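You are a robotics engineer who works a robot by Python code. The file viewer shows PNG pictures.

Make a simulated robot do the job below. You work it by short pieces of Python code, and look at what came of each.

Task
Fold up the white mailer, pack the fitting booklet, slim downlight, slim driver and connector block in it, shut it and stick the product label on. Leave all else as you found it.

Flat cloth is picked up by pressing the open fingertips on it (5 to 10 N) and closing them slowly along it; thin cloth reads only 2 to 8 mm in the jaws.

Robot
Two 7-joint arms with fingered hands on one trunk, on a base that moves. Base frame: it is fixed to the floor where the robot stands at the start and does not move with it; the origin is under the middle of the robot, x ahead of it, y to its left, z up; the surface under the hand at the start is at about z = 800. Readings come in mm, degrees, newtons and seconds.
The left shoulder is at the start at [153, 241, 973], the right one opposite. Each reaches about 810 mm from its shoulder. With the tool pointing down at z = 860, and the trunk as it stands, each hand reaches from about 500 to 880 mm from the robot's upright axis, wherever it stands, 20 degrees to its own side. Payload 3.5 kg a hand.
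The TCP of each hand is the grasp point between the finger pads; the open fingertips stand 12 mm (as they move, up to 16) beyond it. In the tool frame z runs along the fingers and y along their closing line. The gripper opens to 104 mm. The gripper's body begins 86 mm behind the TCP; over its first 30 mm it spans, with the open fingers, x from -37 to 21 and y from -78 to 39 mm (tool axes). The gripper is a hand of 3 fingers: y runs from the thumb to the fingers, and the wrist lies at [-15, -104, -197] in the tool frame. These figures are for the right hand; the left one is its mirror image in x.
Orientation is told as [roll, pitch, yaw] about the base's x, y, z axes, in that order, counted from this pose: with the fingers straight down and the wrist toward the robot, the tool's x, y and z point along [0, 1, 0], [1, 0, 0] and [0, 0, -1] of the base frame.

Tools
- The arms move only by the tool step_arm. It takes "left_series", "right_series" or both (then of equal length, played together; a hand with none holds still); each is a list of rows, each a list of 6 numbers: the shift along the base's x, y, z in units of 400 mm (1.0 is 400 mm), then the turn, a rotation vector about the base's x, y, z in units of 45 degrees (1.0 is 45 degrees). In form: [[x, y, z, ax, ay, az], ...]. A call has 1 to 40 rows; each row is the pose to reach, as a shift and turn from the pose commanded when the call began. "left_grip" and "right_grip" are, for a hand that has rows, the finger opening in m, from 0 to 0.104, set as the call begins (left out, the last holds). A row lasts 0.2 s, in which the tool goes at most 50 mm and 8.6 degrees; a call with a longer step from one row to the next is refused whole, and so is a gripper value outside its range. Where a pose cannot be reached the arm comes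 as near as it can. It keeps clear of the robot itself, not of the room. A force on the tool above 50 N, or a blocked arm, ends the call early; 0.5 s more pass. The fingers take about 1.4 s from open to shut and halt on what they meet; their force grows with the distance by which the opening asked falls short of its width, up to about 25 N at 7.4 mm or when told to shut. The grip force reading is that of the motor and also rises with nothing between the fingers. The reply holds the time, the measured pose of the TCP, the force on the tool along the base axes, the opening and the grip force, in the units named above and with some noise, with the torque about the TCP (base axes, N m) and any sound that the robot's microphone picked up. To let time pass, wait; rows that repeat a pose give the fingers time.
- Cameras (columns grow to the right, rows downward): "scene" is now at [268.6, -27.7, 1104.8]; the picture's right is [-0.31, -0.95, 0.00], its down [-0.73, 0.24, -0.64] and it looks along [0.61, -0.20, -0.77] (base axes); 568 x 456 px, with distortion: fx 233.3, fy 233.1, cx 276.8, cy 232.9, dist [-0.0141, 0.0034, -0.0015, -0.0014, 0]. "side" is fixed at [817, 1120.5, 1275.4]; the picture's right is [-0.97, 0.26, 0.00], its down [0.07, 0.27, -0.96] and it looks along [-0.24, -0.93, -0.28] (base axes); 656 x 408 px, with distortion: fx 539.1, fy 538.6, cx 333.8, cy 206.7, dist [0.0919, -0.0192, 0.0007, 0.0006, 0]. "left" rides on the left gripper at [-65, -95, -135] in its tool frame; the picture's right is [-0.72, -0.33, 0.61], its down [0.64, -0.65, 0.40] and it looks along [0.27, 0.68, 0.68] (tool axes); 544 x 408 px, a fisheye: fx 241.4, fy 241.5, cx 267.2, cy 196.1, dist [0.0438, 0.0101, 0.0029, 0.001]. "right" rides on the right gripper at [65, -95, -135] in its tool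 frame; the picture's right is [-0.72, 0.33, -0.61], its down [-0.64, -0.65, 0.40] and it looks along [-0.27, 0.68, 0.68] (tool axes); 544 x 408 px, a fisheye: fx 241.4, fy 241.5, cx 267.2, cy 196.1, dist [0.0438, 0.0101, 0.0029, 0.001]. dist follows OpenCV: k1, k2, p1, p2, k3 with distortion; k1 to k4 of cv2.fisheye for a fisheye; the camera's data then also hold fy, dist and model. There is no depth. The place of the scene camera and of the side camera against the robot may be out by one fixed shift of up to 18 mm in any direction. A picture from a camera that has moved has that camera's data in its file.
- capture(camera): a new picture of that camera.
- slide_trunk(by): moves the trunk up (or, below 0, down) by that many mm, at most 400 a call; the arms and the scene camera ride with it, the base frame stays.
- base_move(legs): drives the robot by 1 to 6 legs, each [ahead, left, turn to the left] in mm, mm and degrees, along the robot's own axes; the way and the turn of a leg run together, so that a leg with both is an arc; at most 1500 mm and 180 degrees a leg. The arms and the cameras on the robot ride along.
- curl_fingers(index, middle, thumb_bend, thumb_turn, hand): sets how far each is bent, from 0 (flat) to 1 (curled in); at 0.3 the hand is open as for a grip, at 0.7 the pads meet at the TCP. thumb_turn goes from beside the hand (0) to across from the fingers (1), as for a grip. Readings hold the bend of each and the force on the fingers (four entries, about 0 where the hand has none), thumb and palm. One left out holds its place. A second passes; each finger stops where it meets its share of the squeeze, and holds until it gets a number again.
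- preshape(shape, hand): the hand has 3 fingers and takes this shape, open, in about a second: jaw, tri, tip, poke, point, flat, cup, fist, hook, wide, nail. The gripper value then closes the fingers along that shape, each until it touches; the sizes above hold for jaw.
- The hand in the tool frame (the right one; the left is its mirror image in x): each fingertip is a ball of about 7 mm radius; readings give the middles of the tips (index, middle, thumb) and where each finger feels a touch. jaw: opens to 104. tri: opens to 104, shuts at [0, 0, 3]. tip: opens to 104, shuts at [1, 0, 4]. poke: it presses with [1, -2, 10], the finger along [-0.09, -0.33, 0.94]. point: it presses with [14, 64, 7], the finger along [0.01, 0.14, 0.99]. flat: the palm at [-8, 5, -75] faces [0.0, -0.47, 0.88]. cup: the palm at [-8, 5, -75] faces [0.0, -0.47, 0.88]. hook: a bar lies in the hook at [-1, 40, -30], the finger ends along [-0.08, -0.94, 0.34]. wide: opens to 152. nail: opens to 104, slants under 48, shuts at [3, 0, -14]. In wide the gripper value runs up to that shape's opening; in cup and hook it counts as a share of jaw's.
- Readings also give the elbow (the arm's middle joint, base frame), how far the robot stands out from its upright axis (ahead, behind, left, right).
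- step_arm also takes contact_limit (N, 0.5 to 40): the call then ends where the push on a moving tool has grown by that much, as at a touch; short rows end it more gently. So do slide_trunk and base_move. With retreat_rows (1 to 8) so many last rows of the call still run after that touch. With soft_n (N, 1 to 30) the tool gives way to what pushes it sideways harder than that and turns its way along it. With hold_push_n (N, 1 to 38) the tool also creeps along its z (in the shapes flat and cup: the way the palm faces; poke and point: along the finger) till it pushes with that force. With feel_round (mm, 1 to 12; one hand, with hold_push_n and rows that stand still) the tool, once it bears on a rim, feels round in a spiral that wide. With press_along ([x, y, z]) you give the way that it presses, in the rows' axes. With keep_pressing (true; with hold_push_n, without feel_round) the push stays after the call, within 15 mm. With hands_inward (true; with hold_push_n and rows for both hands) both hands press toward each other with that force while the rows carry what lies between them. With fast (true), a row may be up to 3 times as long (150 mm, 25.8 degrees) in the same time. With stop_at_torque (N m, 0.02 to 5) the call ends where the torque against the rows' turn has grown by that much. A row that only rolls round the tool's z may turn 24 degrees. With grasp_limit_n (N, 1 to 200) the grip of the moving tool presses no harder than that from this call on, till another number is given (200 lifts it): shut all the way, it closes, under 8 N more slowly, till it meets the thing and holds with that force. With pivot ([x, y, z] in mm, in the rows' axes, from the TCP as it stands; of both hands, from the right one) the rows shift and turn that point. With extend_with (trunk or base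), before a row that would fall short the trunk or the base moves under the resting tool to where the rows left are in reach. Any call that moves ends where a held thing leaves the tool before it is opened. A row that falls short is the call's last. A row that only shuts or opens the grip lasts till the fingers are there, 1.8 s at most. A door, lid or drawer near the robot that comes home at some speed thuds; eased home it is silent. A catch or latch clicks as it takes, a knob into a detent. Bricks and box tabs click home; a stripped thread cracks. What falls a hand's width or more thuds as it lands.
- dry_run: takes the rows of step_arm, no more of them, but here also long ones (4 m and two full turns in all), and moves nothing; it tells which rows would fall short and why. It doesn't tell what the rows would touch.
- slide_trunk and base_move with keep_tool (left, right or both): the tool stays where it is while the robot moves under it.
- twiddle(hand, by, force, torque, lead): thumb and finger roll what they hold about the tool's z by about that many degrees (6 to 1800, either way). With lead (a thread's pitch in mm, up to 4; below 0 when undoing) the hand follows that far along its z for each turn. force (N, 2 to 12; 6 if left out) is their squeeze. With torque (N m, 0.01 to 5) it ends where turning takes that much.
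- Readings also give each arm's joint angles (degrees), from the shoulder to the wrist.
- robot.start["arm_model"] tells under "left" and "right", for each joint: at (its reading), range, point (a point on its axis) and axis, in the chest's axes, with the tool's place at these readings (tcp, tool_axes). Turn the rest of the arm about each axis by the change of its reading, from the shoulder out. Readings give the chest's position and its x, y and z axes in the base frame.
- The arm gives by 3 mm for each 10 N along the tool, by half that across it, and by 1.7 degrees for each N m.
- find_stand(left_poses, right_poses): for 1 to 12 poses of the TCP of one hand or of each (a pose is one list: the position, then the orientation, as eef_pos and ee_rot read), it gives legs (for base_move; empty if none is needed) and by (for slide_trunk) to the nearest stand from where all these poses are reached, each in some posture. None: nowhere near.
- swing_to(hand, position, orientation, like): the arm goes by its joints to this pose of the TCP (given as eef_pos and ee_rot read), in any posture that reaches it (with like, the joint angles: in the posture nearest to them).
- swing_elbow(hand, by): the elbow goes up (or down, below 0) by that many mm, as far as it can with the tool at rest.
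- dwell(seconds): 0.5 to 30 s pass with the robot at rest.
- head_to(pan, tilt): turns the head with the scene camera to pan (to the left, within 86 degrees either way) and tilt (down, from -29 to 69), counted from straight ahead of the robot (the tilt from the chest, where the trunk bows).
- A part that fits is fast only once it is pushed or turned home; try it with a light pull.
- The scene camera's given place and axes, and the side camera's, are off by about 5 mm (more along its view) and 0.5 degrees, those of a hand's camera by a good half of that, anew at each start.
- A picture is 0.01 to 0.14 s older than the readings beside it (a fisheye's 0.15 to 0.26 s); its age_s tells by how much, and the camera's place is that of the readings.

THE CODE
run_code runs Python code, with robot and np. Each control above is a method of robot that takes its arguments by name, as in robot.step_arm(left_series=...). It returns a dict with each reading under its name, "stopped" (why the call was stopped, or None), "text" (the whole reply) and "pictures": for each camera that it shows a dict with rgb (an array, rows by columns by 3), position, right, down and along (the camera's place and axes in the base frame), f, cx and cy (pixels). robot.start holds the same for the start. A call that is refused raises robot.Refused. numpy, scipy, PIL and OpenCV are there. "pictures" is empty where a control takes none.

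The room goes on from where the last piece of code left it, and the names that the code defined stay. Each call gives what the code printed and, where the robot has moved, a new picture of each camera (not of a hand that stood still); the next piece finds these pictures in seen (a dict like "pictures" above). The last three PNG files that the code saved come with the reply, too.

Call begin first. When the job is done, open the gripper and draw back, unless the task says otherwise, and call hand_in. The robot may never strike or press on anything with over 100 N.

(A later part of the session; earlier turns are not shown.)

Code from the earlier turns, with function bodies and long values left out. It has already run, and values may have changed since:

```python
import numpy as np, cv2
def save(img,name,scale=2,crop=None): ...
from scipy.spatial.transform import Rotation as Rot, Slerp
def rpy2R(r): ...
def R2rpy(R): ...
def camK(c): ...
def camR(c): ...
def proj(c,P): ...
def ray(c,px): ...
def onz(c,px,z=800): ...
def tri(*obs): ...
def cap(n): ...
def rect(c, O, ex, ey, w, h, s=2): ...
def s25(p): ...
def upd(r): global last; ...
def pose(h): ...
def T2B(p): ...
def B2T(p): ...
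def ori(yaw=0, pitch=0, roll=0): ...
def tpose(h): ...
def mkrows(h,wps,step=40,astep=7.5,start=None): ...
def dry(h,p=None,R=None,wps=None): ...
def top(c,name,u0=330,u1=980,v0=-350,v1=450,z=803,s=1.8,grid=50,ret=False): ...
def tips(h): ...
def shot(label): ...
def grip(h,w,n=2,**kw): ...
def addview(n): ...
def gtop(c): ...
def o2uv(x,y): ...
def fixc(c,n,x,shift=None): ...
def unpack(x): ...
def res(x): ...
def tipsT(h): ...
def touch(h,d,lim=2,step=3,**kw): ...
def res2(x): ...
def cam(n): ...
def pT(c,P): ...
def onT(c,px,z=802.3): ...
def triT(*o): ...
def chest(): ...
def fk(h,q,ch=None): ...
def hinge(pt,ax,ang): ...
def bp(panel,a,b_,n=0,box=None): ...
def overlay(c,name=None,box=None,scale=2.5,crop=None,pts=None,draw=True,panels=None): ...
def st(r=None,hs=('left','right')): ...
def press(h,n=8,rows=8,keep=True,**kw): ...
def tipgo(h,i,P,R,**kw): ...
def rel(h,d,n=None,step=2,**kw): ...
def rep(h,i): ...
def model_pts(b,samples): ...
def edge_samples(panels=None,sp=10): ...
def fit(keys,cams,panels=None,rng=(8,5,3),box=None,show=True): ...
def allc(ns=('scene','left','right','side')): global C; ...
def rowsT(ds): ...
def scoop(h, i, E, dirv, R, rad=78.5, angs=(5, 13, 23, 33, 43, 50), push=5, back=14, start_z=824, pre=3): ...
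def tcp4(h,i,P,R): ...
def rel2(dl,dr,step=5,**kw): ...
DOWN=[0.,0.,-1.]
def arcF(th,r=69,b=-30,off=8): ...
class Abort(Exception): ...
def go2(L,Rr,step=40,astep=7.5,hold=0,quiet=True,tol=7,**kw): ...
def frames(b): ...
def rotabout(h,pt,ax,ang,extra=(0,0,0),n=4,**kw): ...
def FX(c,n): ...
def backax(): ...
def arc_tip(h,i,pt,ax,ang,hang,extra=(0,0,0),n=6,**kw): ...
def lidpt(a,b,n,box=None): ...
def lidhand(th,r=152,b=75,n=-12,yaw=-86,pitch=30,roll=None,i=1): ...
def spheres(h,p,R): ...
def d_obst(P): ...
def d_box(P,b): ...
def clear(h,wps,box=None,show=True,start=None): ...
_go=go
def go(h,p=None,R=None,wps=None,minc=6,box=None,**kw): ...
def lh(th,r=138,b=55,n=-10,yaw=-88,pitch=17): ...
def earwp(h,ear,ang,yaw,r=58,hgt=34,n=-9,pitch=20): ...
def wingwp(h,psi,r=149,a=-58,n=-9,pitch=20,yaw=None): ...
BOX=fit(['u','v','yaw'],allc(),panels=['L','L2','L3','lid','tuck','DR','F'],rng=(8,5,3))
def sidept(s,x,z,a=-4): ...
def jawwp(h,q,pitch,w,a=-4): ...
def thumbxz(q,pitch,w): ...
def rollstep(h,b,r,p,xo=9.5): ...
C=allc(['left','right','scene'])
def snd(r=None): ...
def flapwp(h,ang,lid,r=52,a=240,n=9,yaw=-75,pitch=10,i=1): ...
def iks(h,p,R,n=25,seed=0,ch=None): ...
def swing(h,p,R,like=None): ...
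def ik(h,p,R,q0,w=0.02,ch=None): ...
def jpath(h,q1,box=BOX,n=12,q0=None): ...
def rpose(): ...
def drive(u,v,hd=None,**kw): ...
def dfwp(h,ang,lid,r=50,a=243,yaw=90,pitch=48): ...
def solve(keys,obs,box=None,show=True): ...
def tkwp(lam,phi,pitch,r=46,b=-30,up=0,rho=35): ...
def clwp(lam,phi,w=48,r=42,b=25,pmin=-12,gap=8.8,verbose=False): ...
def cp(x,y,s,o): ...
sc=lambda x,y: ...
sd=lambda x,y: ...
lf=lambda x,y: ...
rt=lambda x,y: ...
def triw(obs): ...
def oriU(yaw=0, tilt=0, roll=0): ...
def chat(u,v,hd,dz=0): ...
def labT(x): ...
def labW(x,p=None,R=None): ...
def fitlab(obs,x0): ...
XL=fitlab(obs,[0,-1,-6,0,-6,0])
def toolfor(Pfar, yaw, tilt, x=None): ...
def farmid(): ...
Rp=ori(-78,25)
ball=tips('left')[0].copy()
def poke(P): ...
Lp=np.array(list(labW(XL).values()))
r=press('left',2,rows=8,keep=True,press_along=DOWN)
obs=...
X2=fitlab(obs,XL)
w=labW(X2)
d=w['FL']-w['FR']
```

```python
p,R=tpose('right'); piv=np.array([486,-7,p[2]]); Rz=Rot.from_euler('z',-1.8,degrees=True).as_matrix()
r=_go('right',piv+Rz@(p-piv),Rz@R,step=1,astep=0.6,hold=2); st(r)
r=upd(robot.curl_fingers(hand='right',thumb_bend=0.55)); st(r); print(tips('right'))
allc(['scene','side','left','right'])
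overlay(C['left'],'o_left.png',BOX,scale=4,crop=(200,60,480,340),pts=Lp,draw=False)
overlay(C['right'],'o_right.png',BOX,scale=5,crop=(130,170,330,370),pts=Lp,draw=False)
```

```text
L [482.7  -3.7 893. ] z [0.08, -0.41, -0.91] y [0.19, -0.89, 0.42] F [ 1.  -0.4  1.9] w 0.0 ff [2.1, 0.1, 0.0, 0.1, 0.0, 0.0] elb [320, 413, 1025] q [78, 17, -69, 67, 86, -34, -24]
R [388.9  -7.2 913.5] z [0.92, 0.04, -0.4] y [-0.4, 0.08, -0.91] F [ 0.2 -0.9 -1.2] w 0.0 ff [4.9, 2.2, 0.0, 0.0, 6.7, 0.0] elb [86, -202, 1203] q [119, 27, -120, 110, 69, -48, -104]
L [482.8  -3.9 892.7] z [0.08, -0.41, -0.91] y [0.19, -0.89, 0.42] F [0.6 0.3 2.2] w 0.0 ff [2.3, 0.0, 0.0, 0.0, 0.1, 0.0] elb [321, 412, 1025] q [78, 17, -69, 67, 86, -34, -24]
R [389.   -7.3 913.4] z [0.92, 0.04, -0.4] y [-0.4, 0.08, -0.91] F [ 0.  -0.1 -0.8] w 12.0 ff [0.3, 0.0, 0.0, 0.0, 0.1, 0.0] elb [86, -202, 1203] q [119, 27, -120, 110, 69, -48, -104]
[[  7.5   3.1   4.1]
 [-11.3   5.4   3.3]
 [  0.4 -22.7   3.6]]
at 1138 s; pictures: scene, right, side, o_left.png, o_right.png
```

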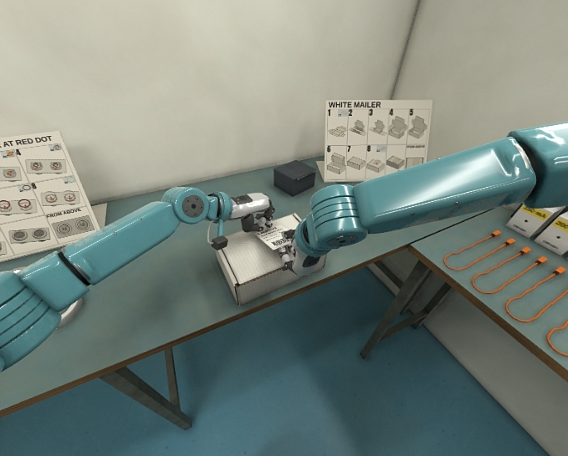

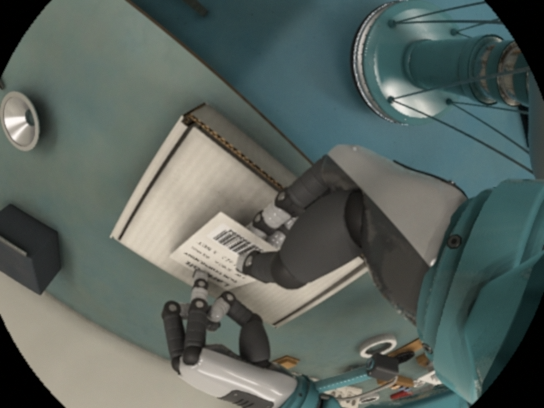

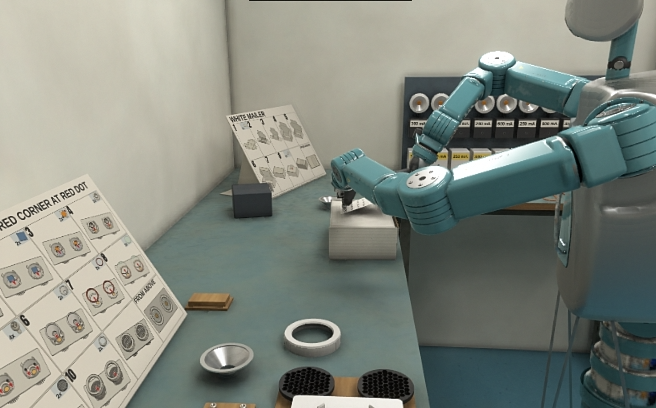

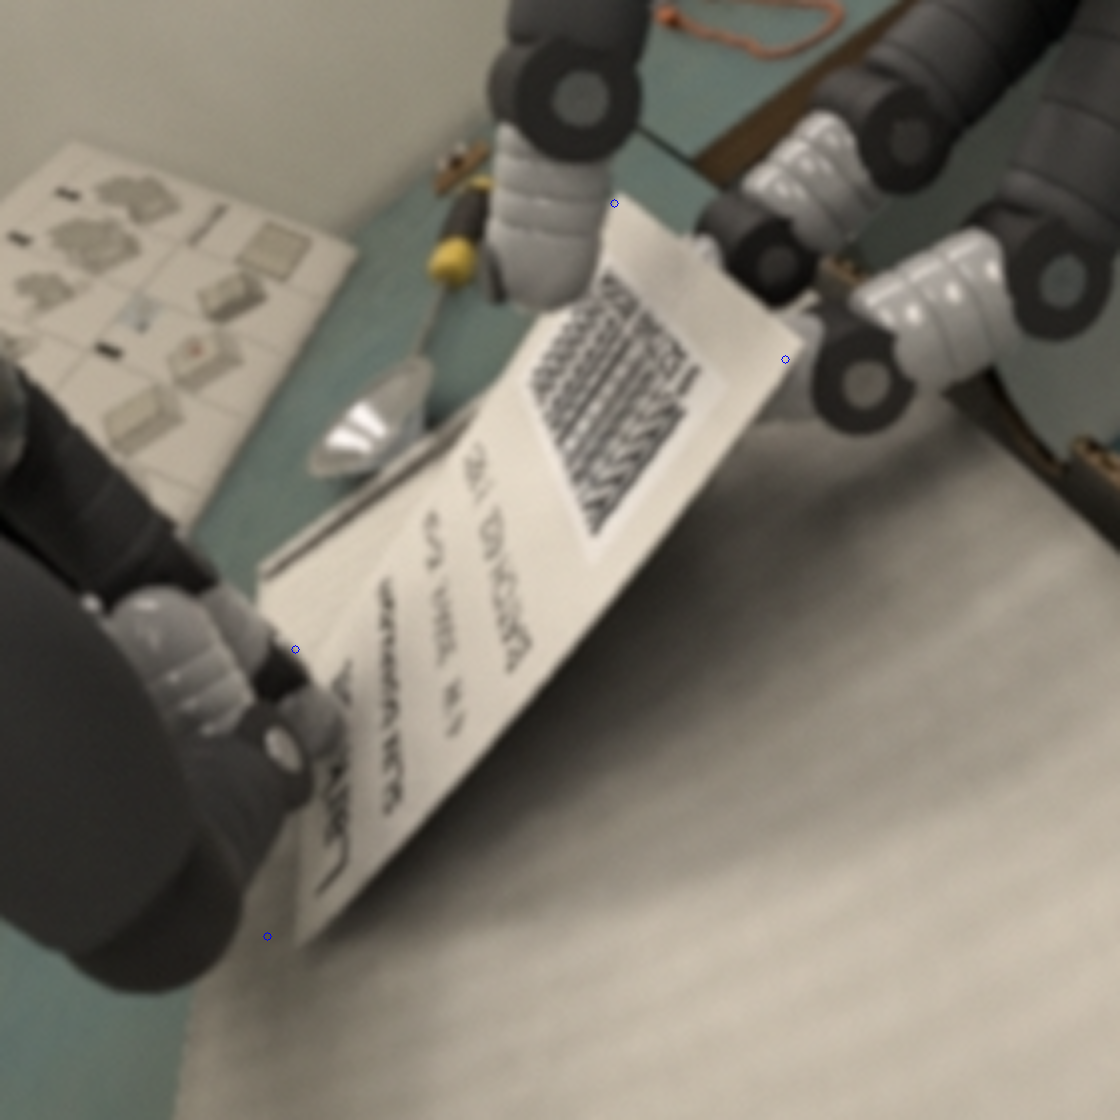

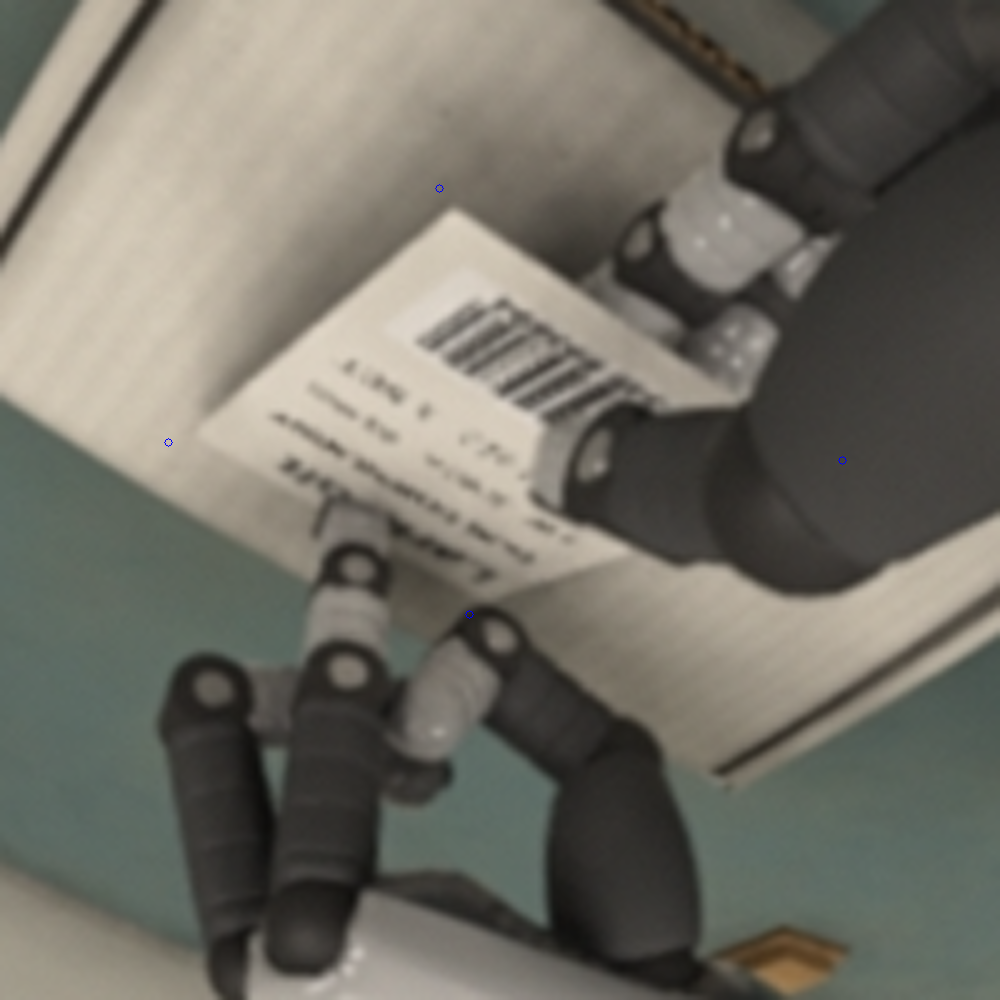

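```python
r=rel('right',(-20,-0.8,0),step=1); st(r)
allc(['left']); overlay(C['left'],'o_left0.png',BOX,scale=2,draw=False)
r=rel('right',(-20,-0.8,0),step=1.5); st(r)
allc(['scene','side','left','right'])
overlay(C['left'],'o_left.png',BOX,scale=2,draw=False)
overlay(C['right'],'o_right.png',BOX,scale=3,crop=(80,70,420,370),draw=False)
```

```text
L [482.   -4.3 892.7] z [0.08, -0.41, -0.91] y [0.19, -0.89, 0.42] F [0.3 0.4 0.7] w 0.0 ff [1.1, 0.0, 0.0, 0.0, 0.0, 0.0] elb [321, 414, 1024] q [78, 17, -69, 67, 86, -34, -24]
R [370.2  -7.7 914.4] z [0.92, 0.04, -0.4] y [-0.4, 0.08, -0.91] F [-0.1 -0.3  0. ] w 17.0 ff [0.1, 0.0, 0.0, 0.0, 0.0, 0.0] elb [79, -213, 1205] q [120, 29, -121, 115, 66, -49, -101]
L [482.4  -4.4 889.1] z [0.08, -0.41, -0.91] y [0.19, -0.89, 0.42] F [-0.5  0.3  2.1] w 0.0 ff [2.2, 0.0, 0.1, 0.1, 0.0, 0.1] elb [318, 414, 1023] q [78, 17, -69, 66, 86, -34, -25]
R [349.9 -10.2 915. ] z [0.92, 0.04, -0.4] y [-0.4, 0.08, -0.91] F [0.2 0.2 0.3] w 16.9 ff [0.0, 0.0, 0.1, 0.0, 0.0, 0.0] elb [70, -220, 1204] q [120, 32, -121, 120, 64, -50, -98]
at 1146 s; pictures: scene, right, left, side, o_left0.png, o_left.png, o_right.png
```

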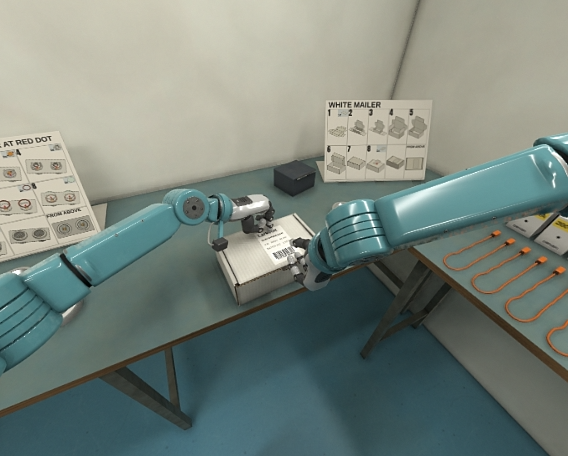

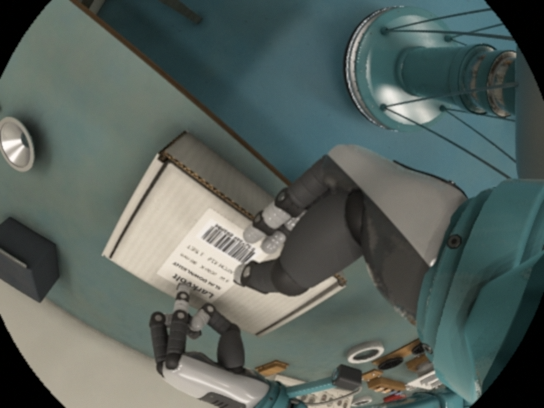

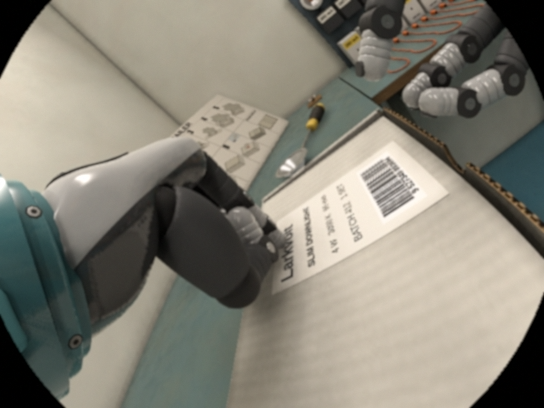

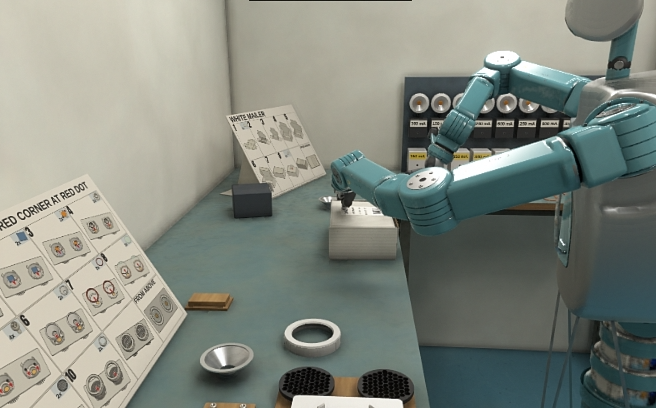

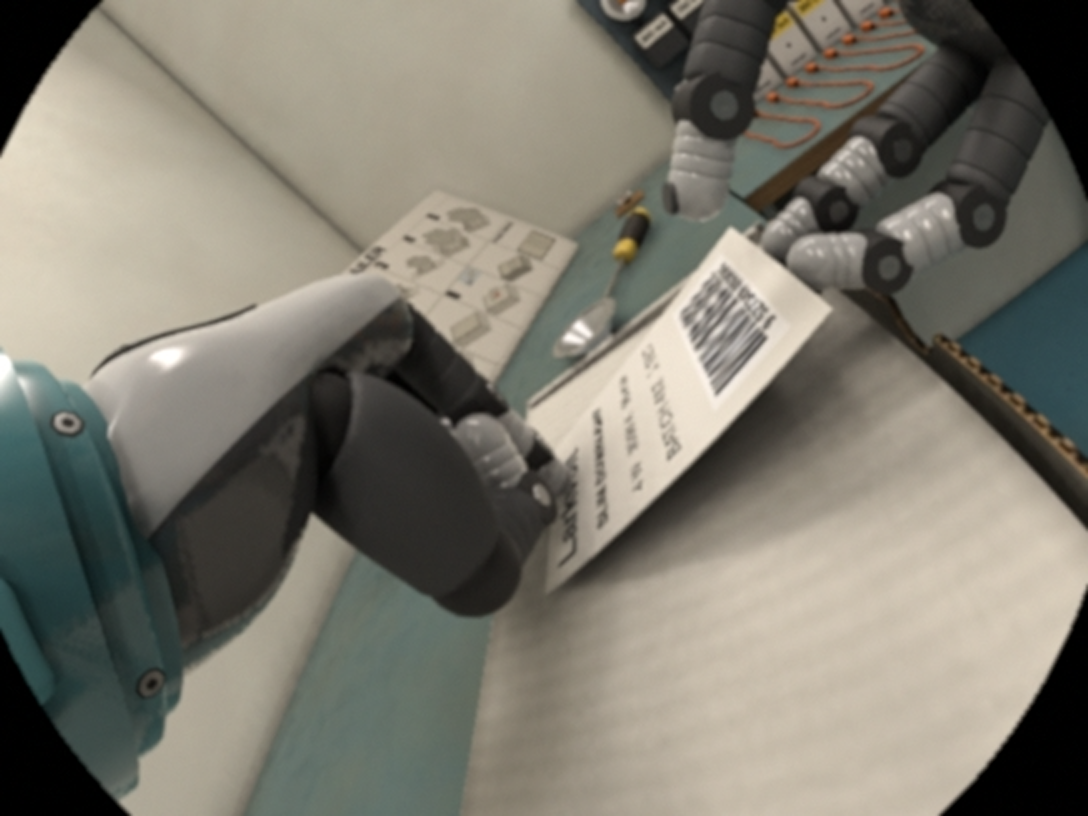

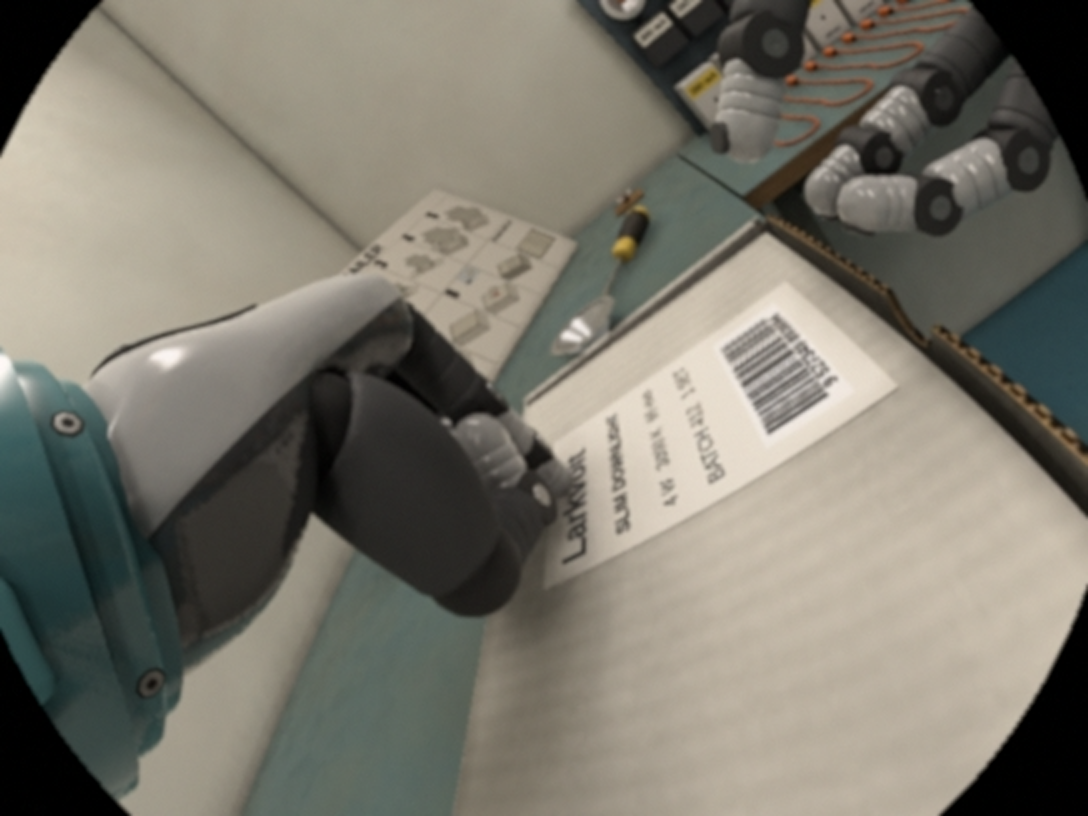

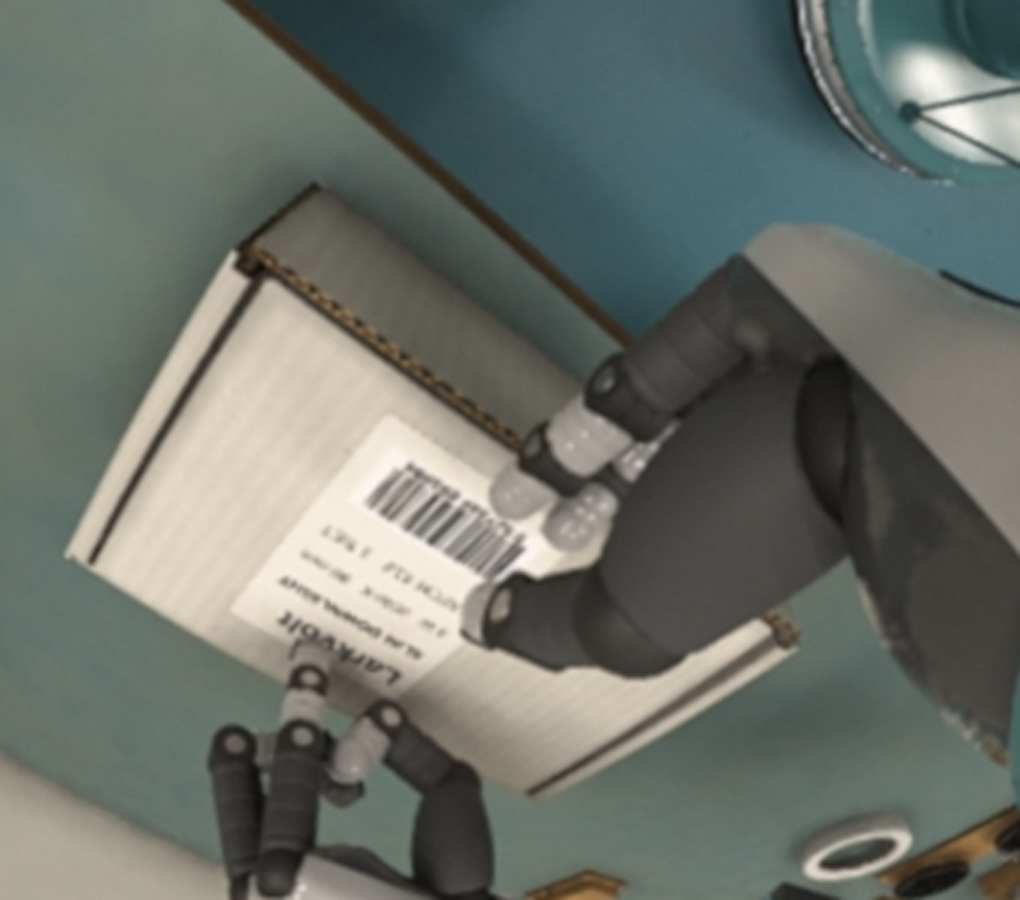

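```python
def zl(u): return 881.5-(510-u)*0.022
def onlid(c,px):
    P=np.array(onT(c,px,880)).ravel()
    return np.array(onT(c,px,zl(P[0]))).ravel()
A={k:onlid(C['right'],cp(*q,3,(80,70))) for k,q in (('NR',(387,414)),('FR',(231,608)),('lBR',(92,565)),('lFR',(263,276)),('lBL',(530,793)))}
Bq={k:onlid(C['left'],cp(*q,2,(0,0))) for k,q in (('NL',(897,385)),('NR',(787,281)),('FL',(546,588)),('lFR',(765,232)),('lBR',(530,402)),('h1',(455,810)),('h2',(484,630)))}
print(A); print(Bq)
ang=lambda a,b:round(float(np.degrees(np.arctan2(*(a-b)[1::-1]))),1)
print('label yaw',ang(A['FR'],A['NR']),ang(Bq['FL'],Bq['NL']),'lid yaw',ang(A['lBR'],A['lFR']),ang(A['lBL'],A['lBR'])-90)
p,R=tpose('right')
r=go('right',wps=[(p+[-10,-20,30],R),(p+[10,-150,80],R)],box=BOX,step=20,hold=1,tol=12); st(r)
allc(['scene','side','left','right'])
overlay(C['scene'],'o_scene.png',BOX,scale=10,crop=(205,195,335,315),draw=False)
```

```text
{'NR': array([375.8, -49.5, 878.5]), 'FR': array([486.7, -42.9, 881. ]), 'lBR': array([512.8, -94.6, 881.6]), 'lFR': array([ 365.4, -101.5,  878.3]), 'lBL': array([500.8, 121.2, 881.3])}
{'NL': array([370.9,  29.5, 878.4]), 'NR': array([374.8, -44.6, 878.5]), 'FL': array([483.9,  35.6, 880.9]), 'lFR': array([366.2, -94.1, 878.3]), 'lBR': array([511.8, -91. , 881.6]), 'h1': array([506.8, 101.6, 881.5]), 'h2': array([510.4,  43.2, 881.6])}
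label yaw 3.4 3.1 lid yaw 2.7 3.200000000000003
L [482.2  -4.7 888.9] z [0.08, -0.41, -0.91] y [0.18, -0.89, 0.42] F [ 0.2 -0.4  2. ] w 0.0 ff [1.7, 0.1, 0.1, 0.0, 0.0, 0.0] elb [321, 413, 1022] q [77, 17, -69, 66, 86, -34, -25]
R [ 359.4 -159.8  991.3] z [0.92, 0.04, -0.4] y [-0.4, 0.08, -0.91] F [-0.1  0.1  0.1] w 16.9 ff [0.1, 0.0, 0.0, 0.2, 0.0, 0.1] elb [-29, -274, 1223] q [131, 52, -122, 109, 91, -50, -142]
at 1149 s; pictures: scene, right, side, o_scene.png
```

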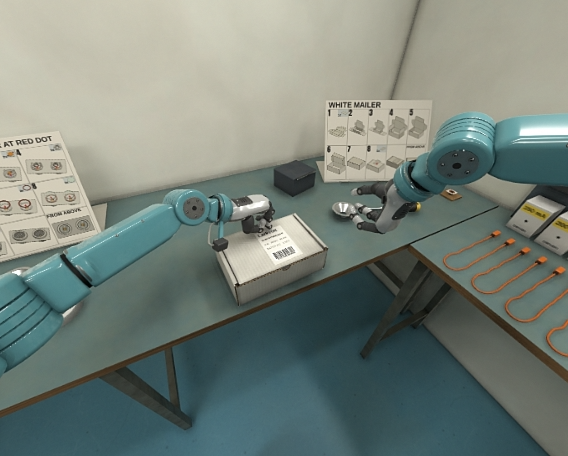

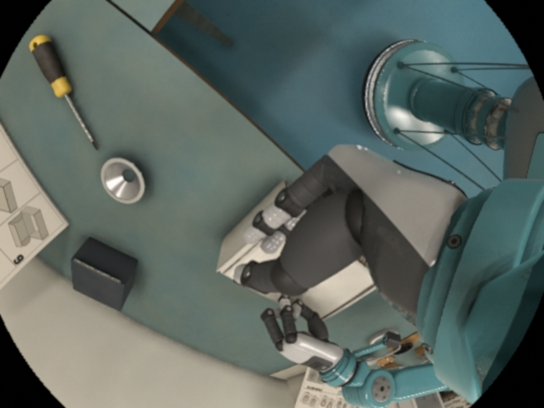

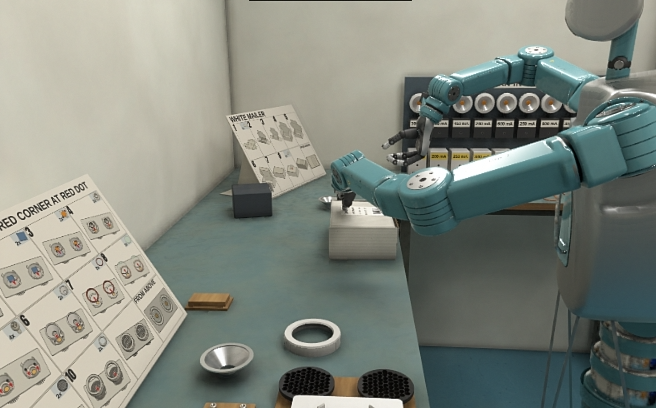

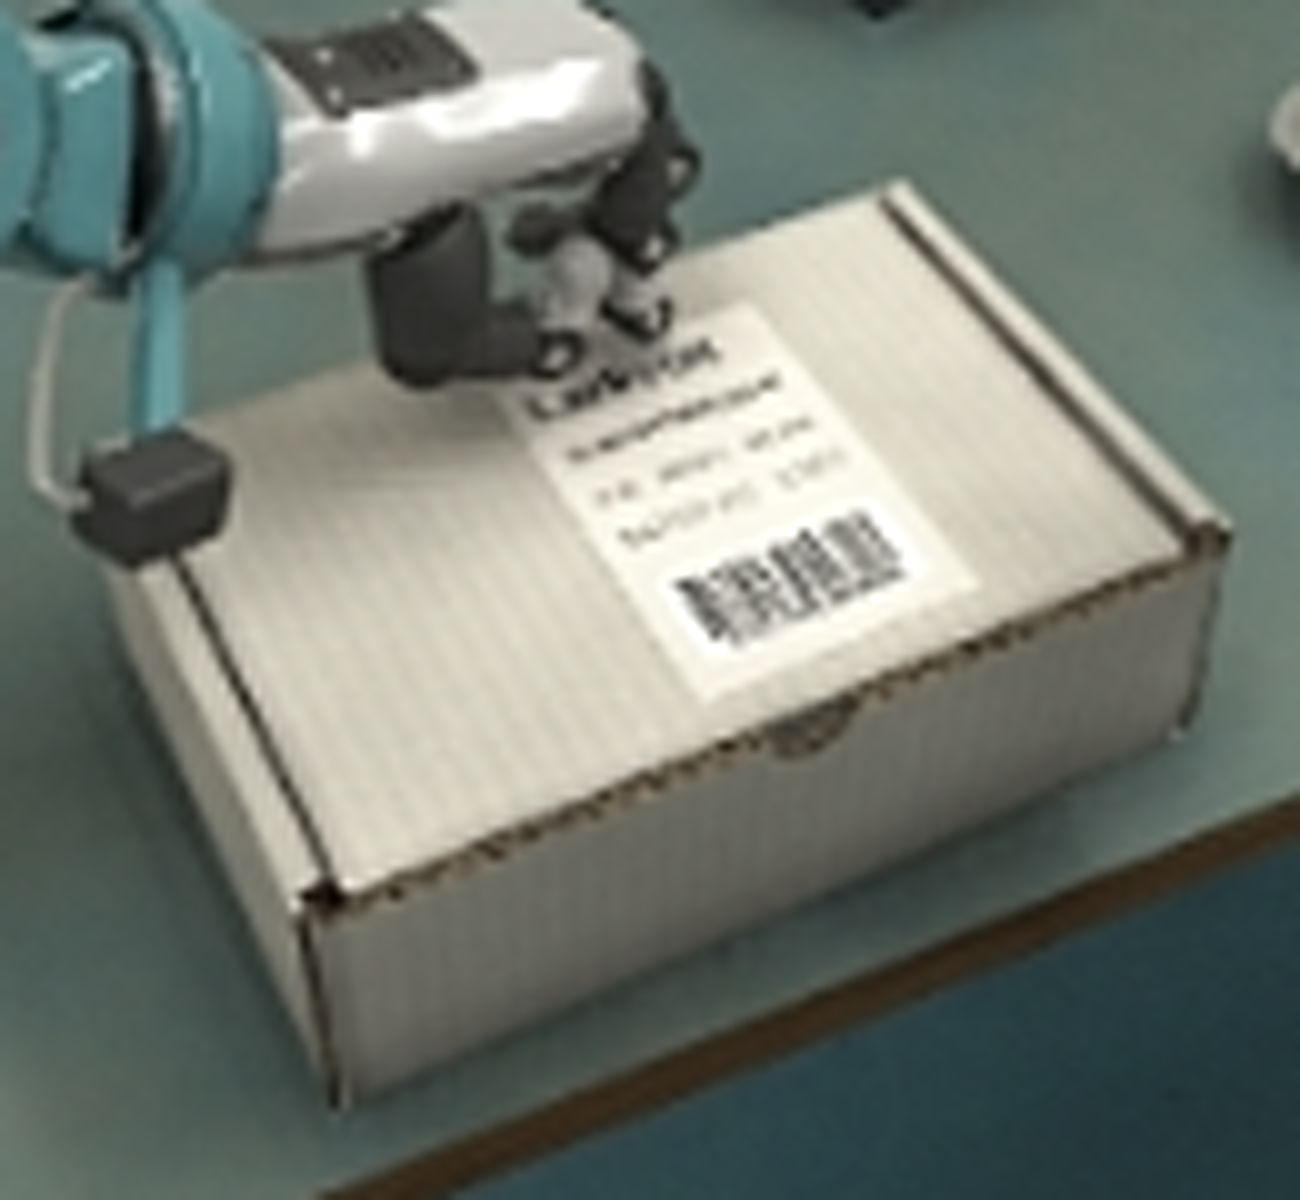

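```python
r=rel('left',(4.5,0.2,0),step=0.75,hold_push_n=2,press_along=DOWN,keep_pressing=True); st(r,('left',)); print(tipsT('left')[0])
allc(['scene','left'])
overlay(C['left'],'o_left.png',BOX,scale=2,draw=False,pts=np.array([Bq[k] for k in ('NL','NR','FL','lFR','lBR')]))
overlay(C['scene'],'o_scene.png',BOX,scale=10,crop=(205,195,335,315),draw=False)
```

```text
L [484.9  -4.8 888.9] z [0.09, -0.41, -0.91] y [0.19, -0.89, 0.42] F [ 0.1 -0.7  1.8] w 0.0 ff [2.1, 0.1, 0.1, 0.0, 0.1, 0.1] elb [318, 411, 1021] q [77, 16, -68, 65, 87, -34, -27]
[483.   -6.9 886.1]
at 1151 s; pictures: scene, left, side, o_left.png, o_scene.png
```

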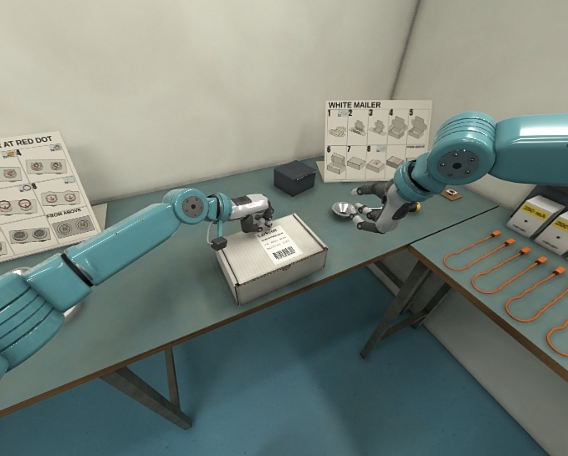

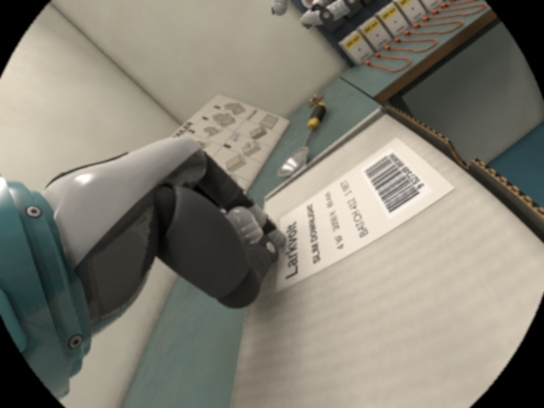

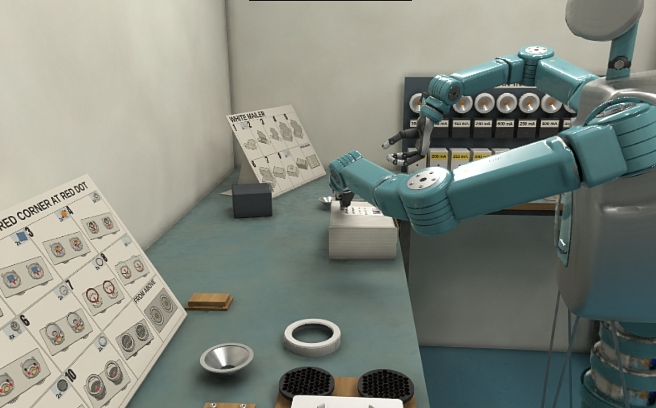

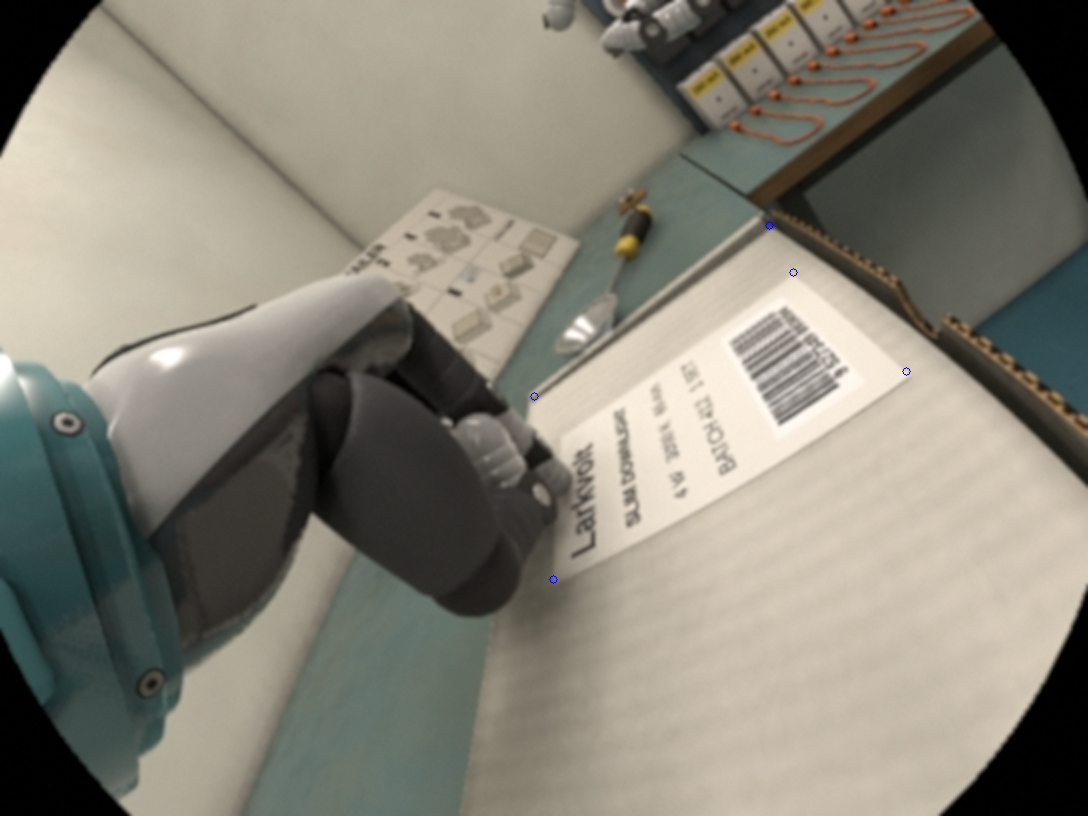

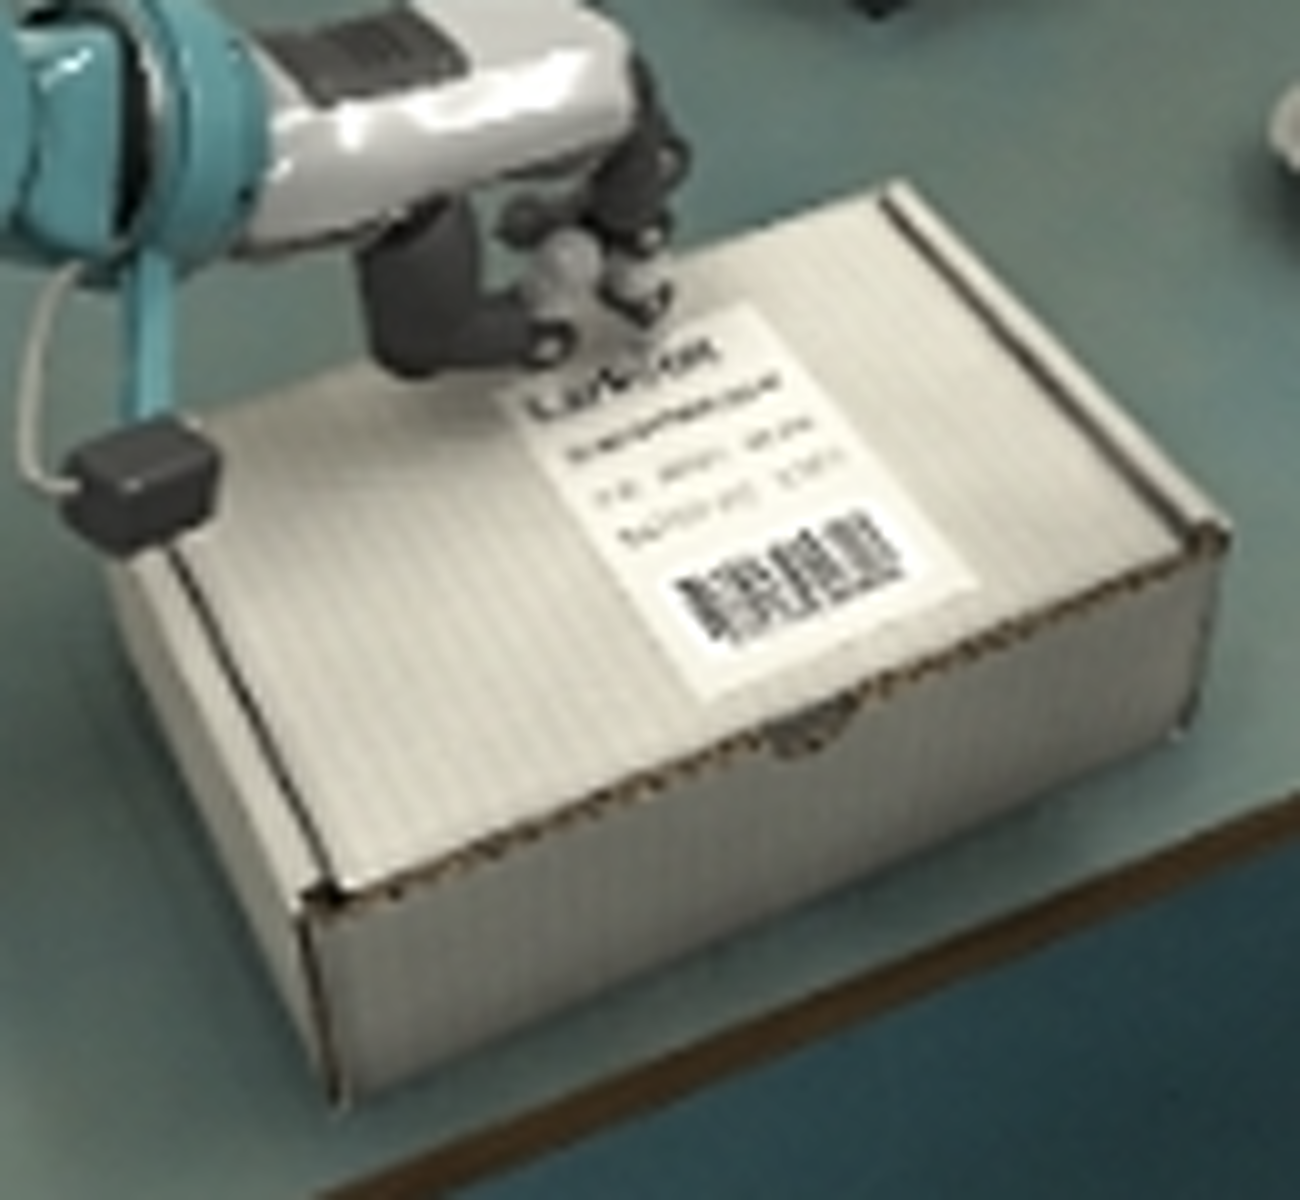

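```python
Lc0=np.array([429.4,-4.5]); ya=np.radians(3.1); ea=np.array([np.cos(ya),np.sin(ya)]); eb=np.array([-ea[1],ea[0]])
def lp(a,b,h): 
    q=Lc0+ea*a+eb*b; return np.r_[q,zl(q[0])+5.5+h]
def dab(a,b,N=7):
    _go('left',poke(lp(a,b,6)),Rp,step=15,hold=1,tol=9)
    r=upd(robot.step_arm(left_series=[[0]*6]*12,hold_push_n=N,press_along=DOWN))
    print((a,b),np.round(tipsT('left')[0],1),r['left_finger forces'][0],r['stopped']); snd(r)
    rel('left',(0,0,10),step=4)
r=press('left',7,rows=8,keep=False,press_along=DOWN); rel('left',(0,0,10),step=3)
dab(0,0,8)
for a,b in ((-25,0),(-46,0),(25,0)): dab(a,b)
allc(['scene','left'])
overlay(C['scene'],'o_scene.png',BOX,scale=10,crop=(205,195,335,315),draw=False)
```

```text
L [485.   -4.7 889.2] z [0.08, -0.42, -0.91] y [0.18, -0.89, 0.42] F [-1.3  2.4  7.2] w 0.0 ff [7.1, 0.0, 0.0, 0.0, 0.0, 0.0] elb [320, 410, 1021] q [77, 16, -68, 65, 87, -34, -27]
(0, 0) [428.4  -9.4 884.7] 7.8 None
(-25, 0) [405.5  -3.9 883.8] 6.6 None
(-46, 0) [384.8  -7.8 883.8] 6.8 None
(25, 0) [456.9  -3.  886.2] 7.2 None
at 1173 s; pictures: scene, left, side, o_scene.png
```

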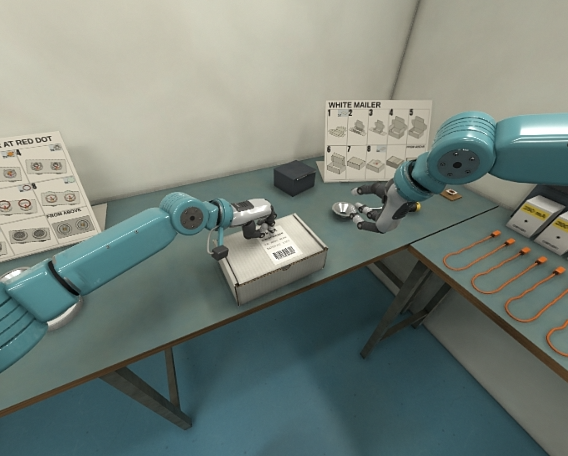

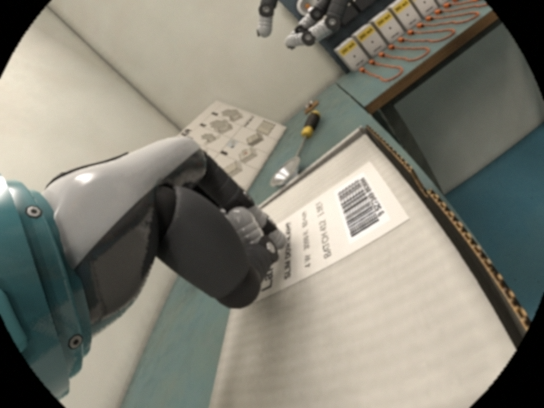

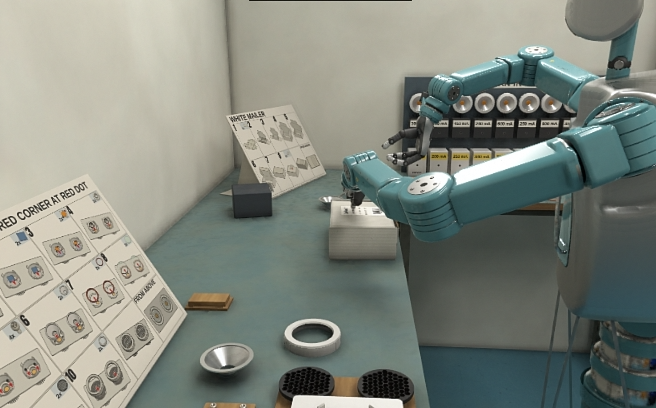

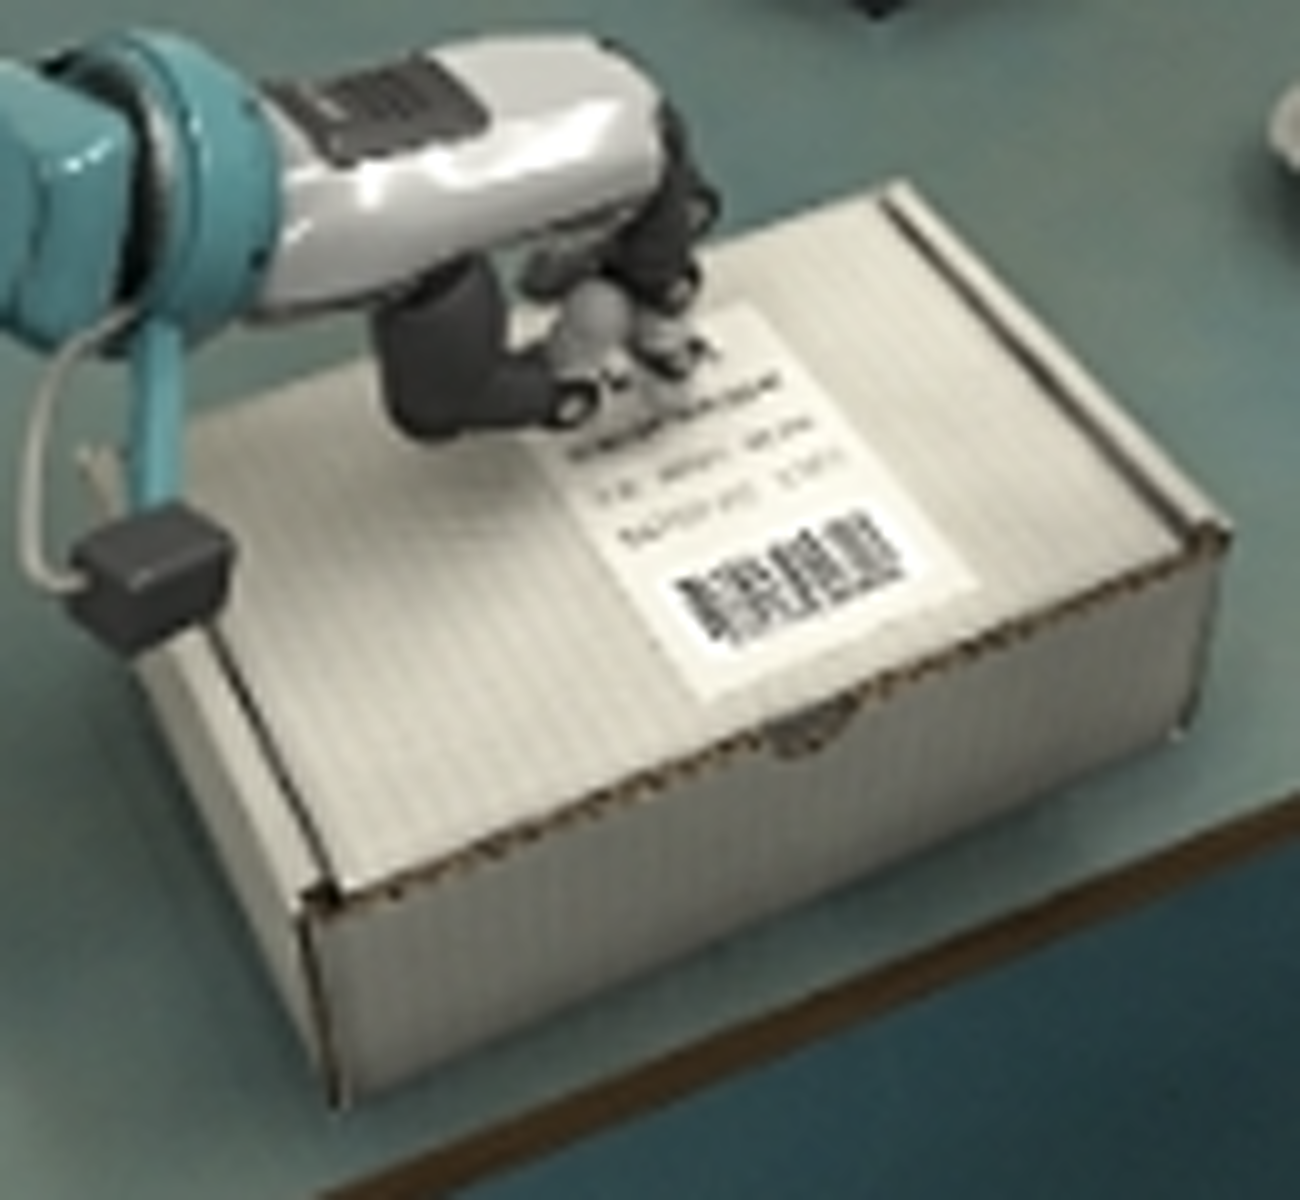

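```python
for a,b in ((47,28),(47,-28),(0,-28),(-47,-28),(-47,28),(0,28)): dab(a,b)
def rub(a0,b0,a1,b1,N=6):
    _go('left',poke(lp(a0,b0,5)),Rp,step=15,hold=1,tol=9)
    upd(robot.step_arm(left_series=[[0]*6]*9,hold_push_n=N,press_along=DOWN))
    d=lp(a1,b1,0)-tipsT('left')[0]
    r=rel('left',d,step=4,hold_push_n=N,press_along=DOWN); print(np.round(tipsT('left')[0],1),r['left_finger forces'][0],B2T(r['left_ft_force'])); snd(r)
    rel('left',(0,0,10),step=4)
rub(-48,0,48,0)
allc(['scene','left'])
overlay(C['scene'],'o_scene.png',BOX,scale=10,crop=(205,195,335,315),draw=False)
```

```text
(47, 28) [474.3  28.1 884.5] 6.1 None
(47, -28) [477.8 -28.6 884.1] 8.0 None
(0, -28) [430.6 -33.9 884.7] 6.5 None
(-47, -28) [382.4 -37.  882.5] 6.9 None
(-47, 28) [382.3  20.9 881.9] 7.5 None
(0, 28) [426.7  21.4 882.7] 7.9 None
[475.7  -3.  884.9] 5.6 [-2.7 -0.4  5.1]
at 1214 s; pictures: scene, left, side, o_scene.png
```

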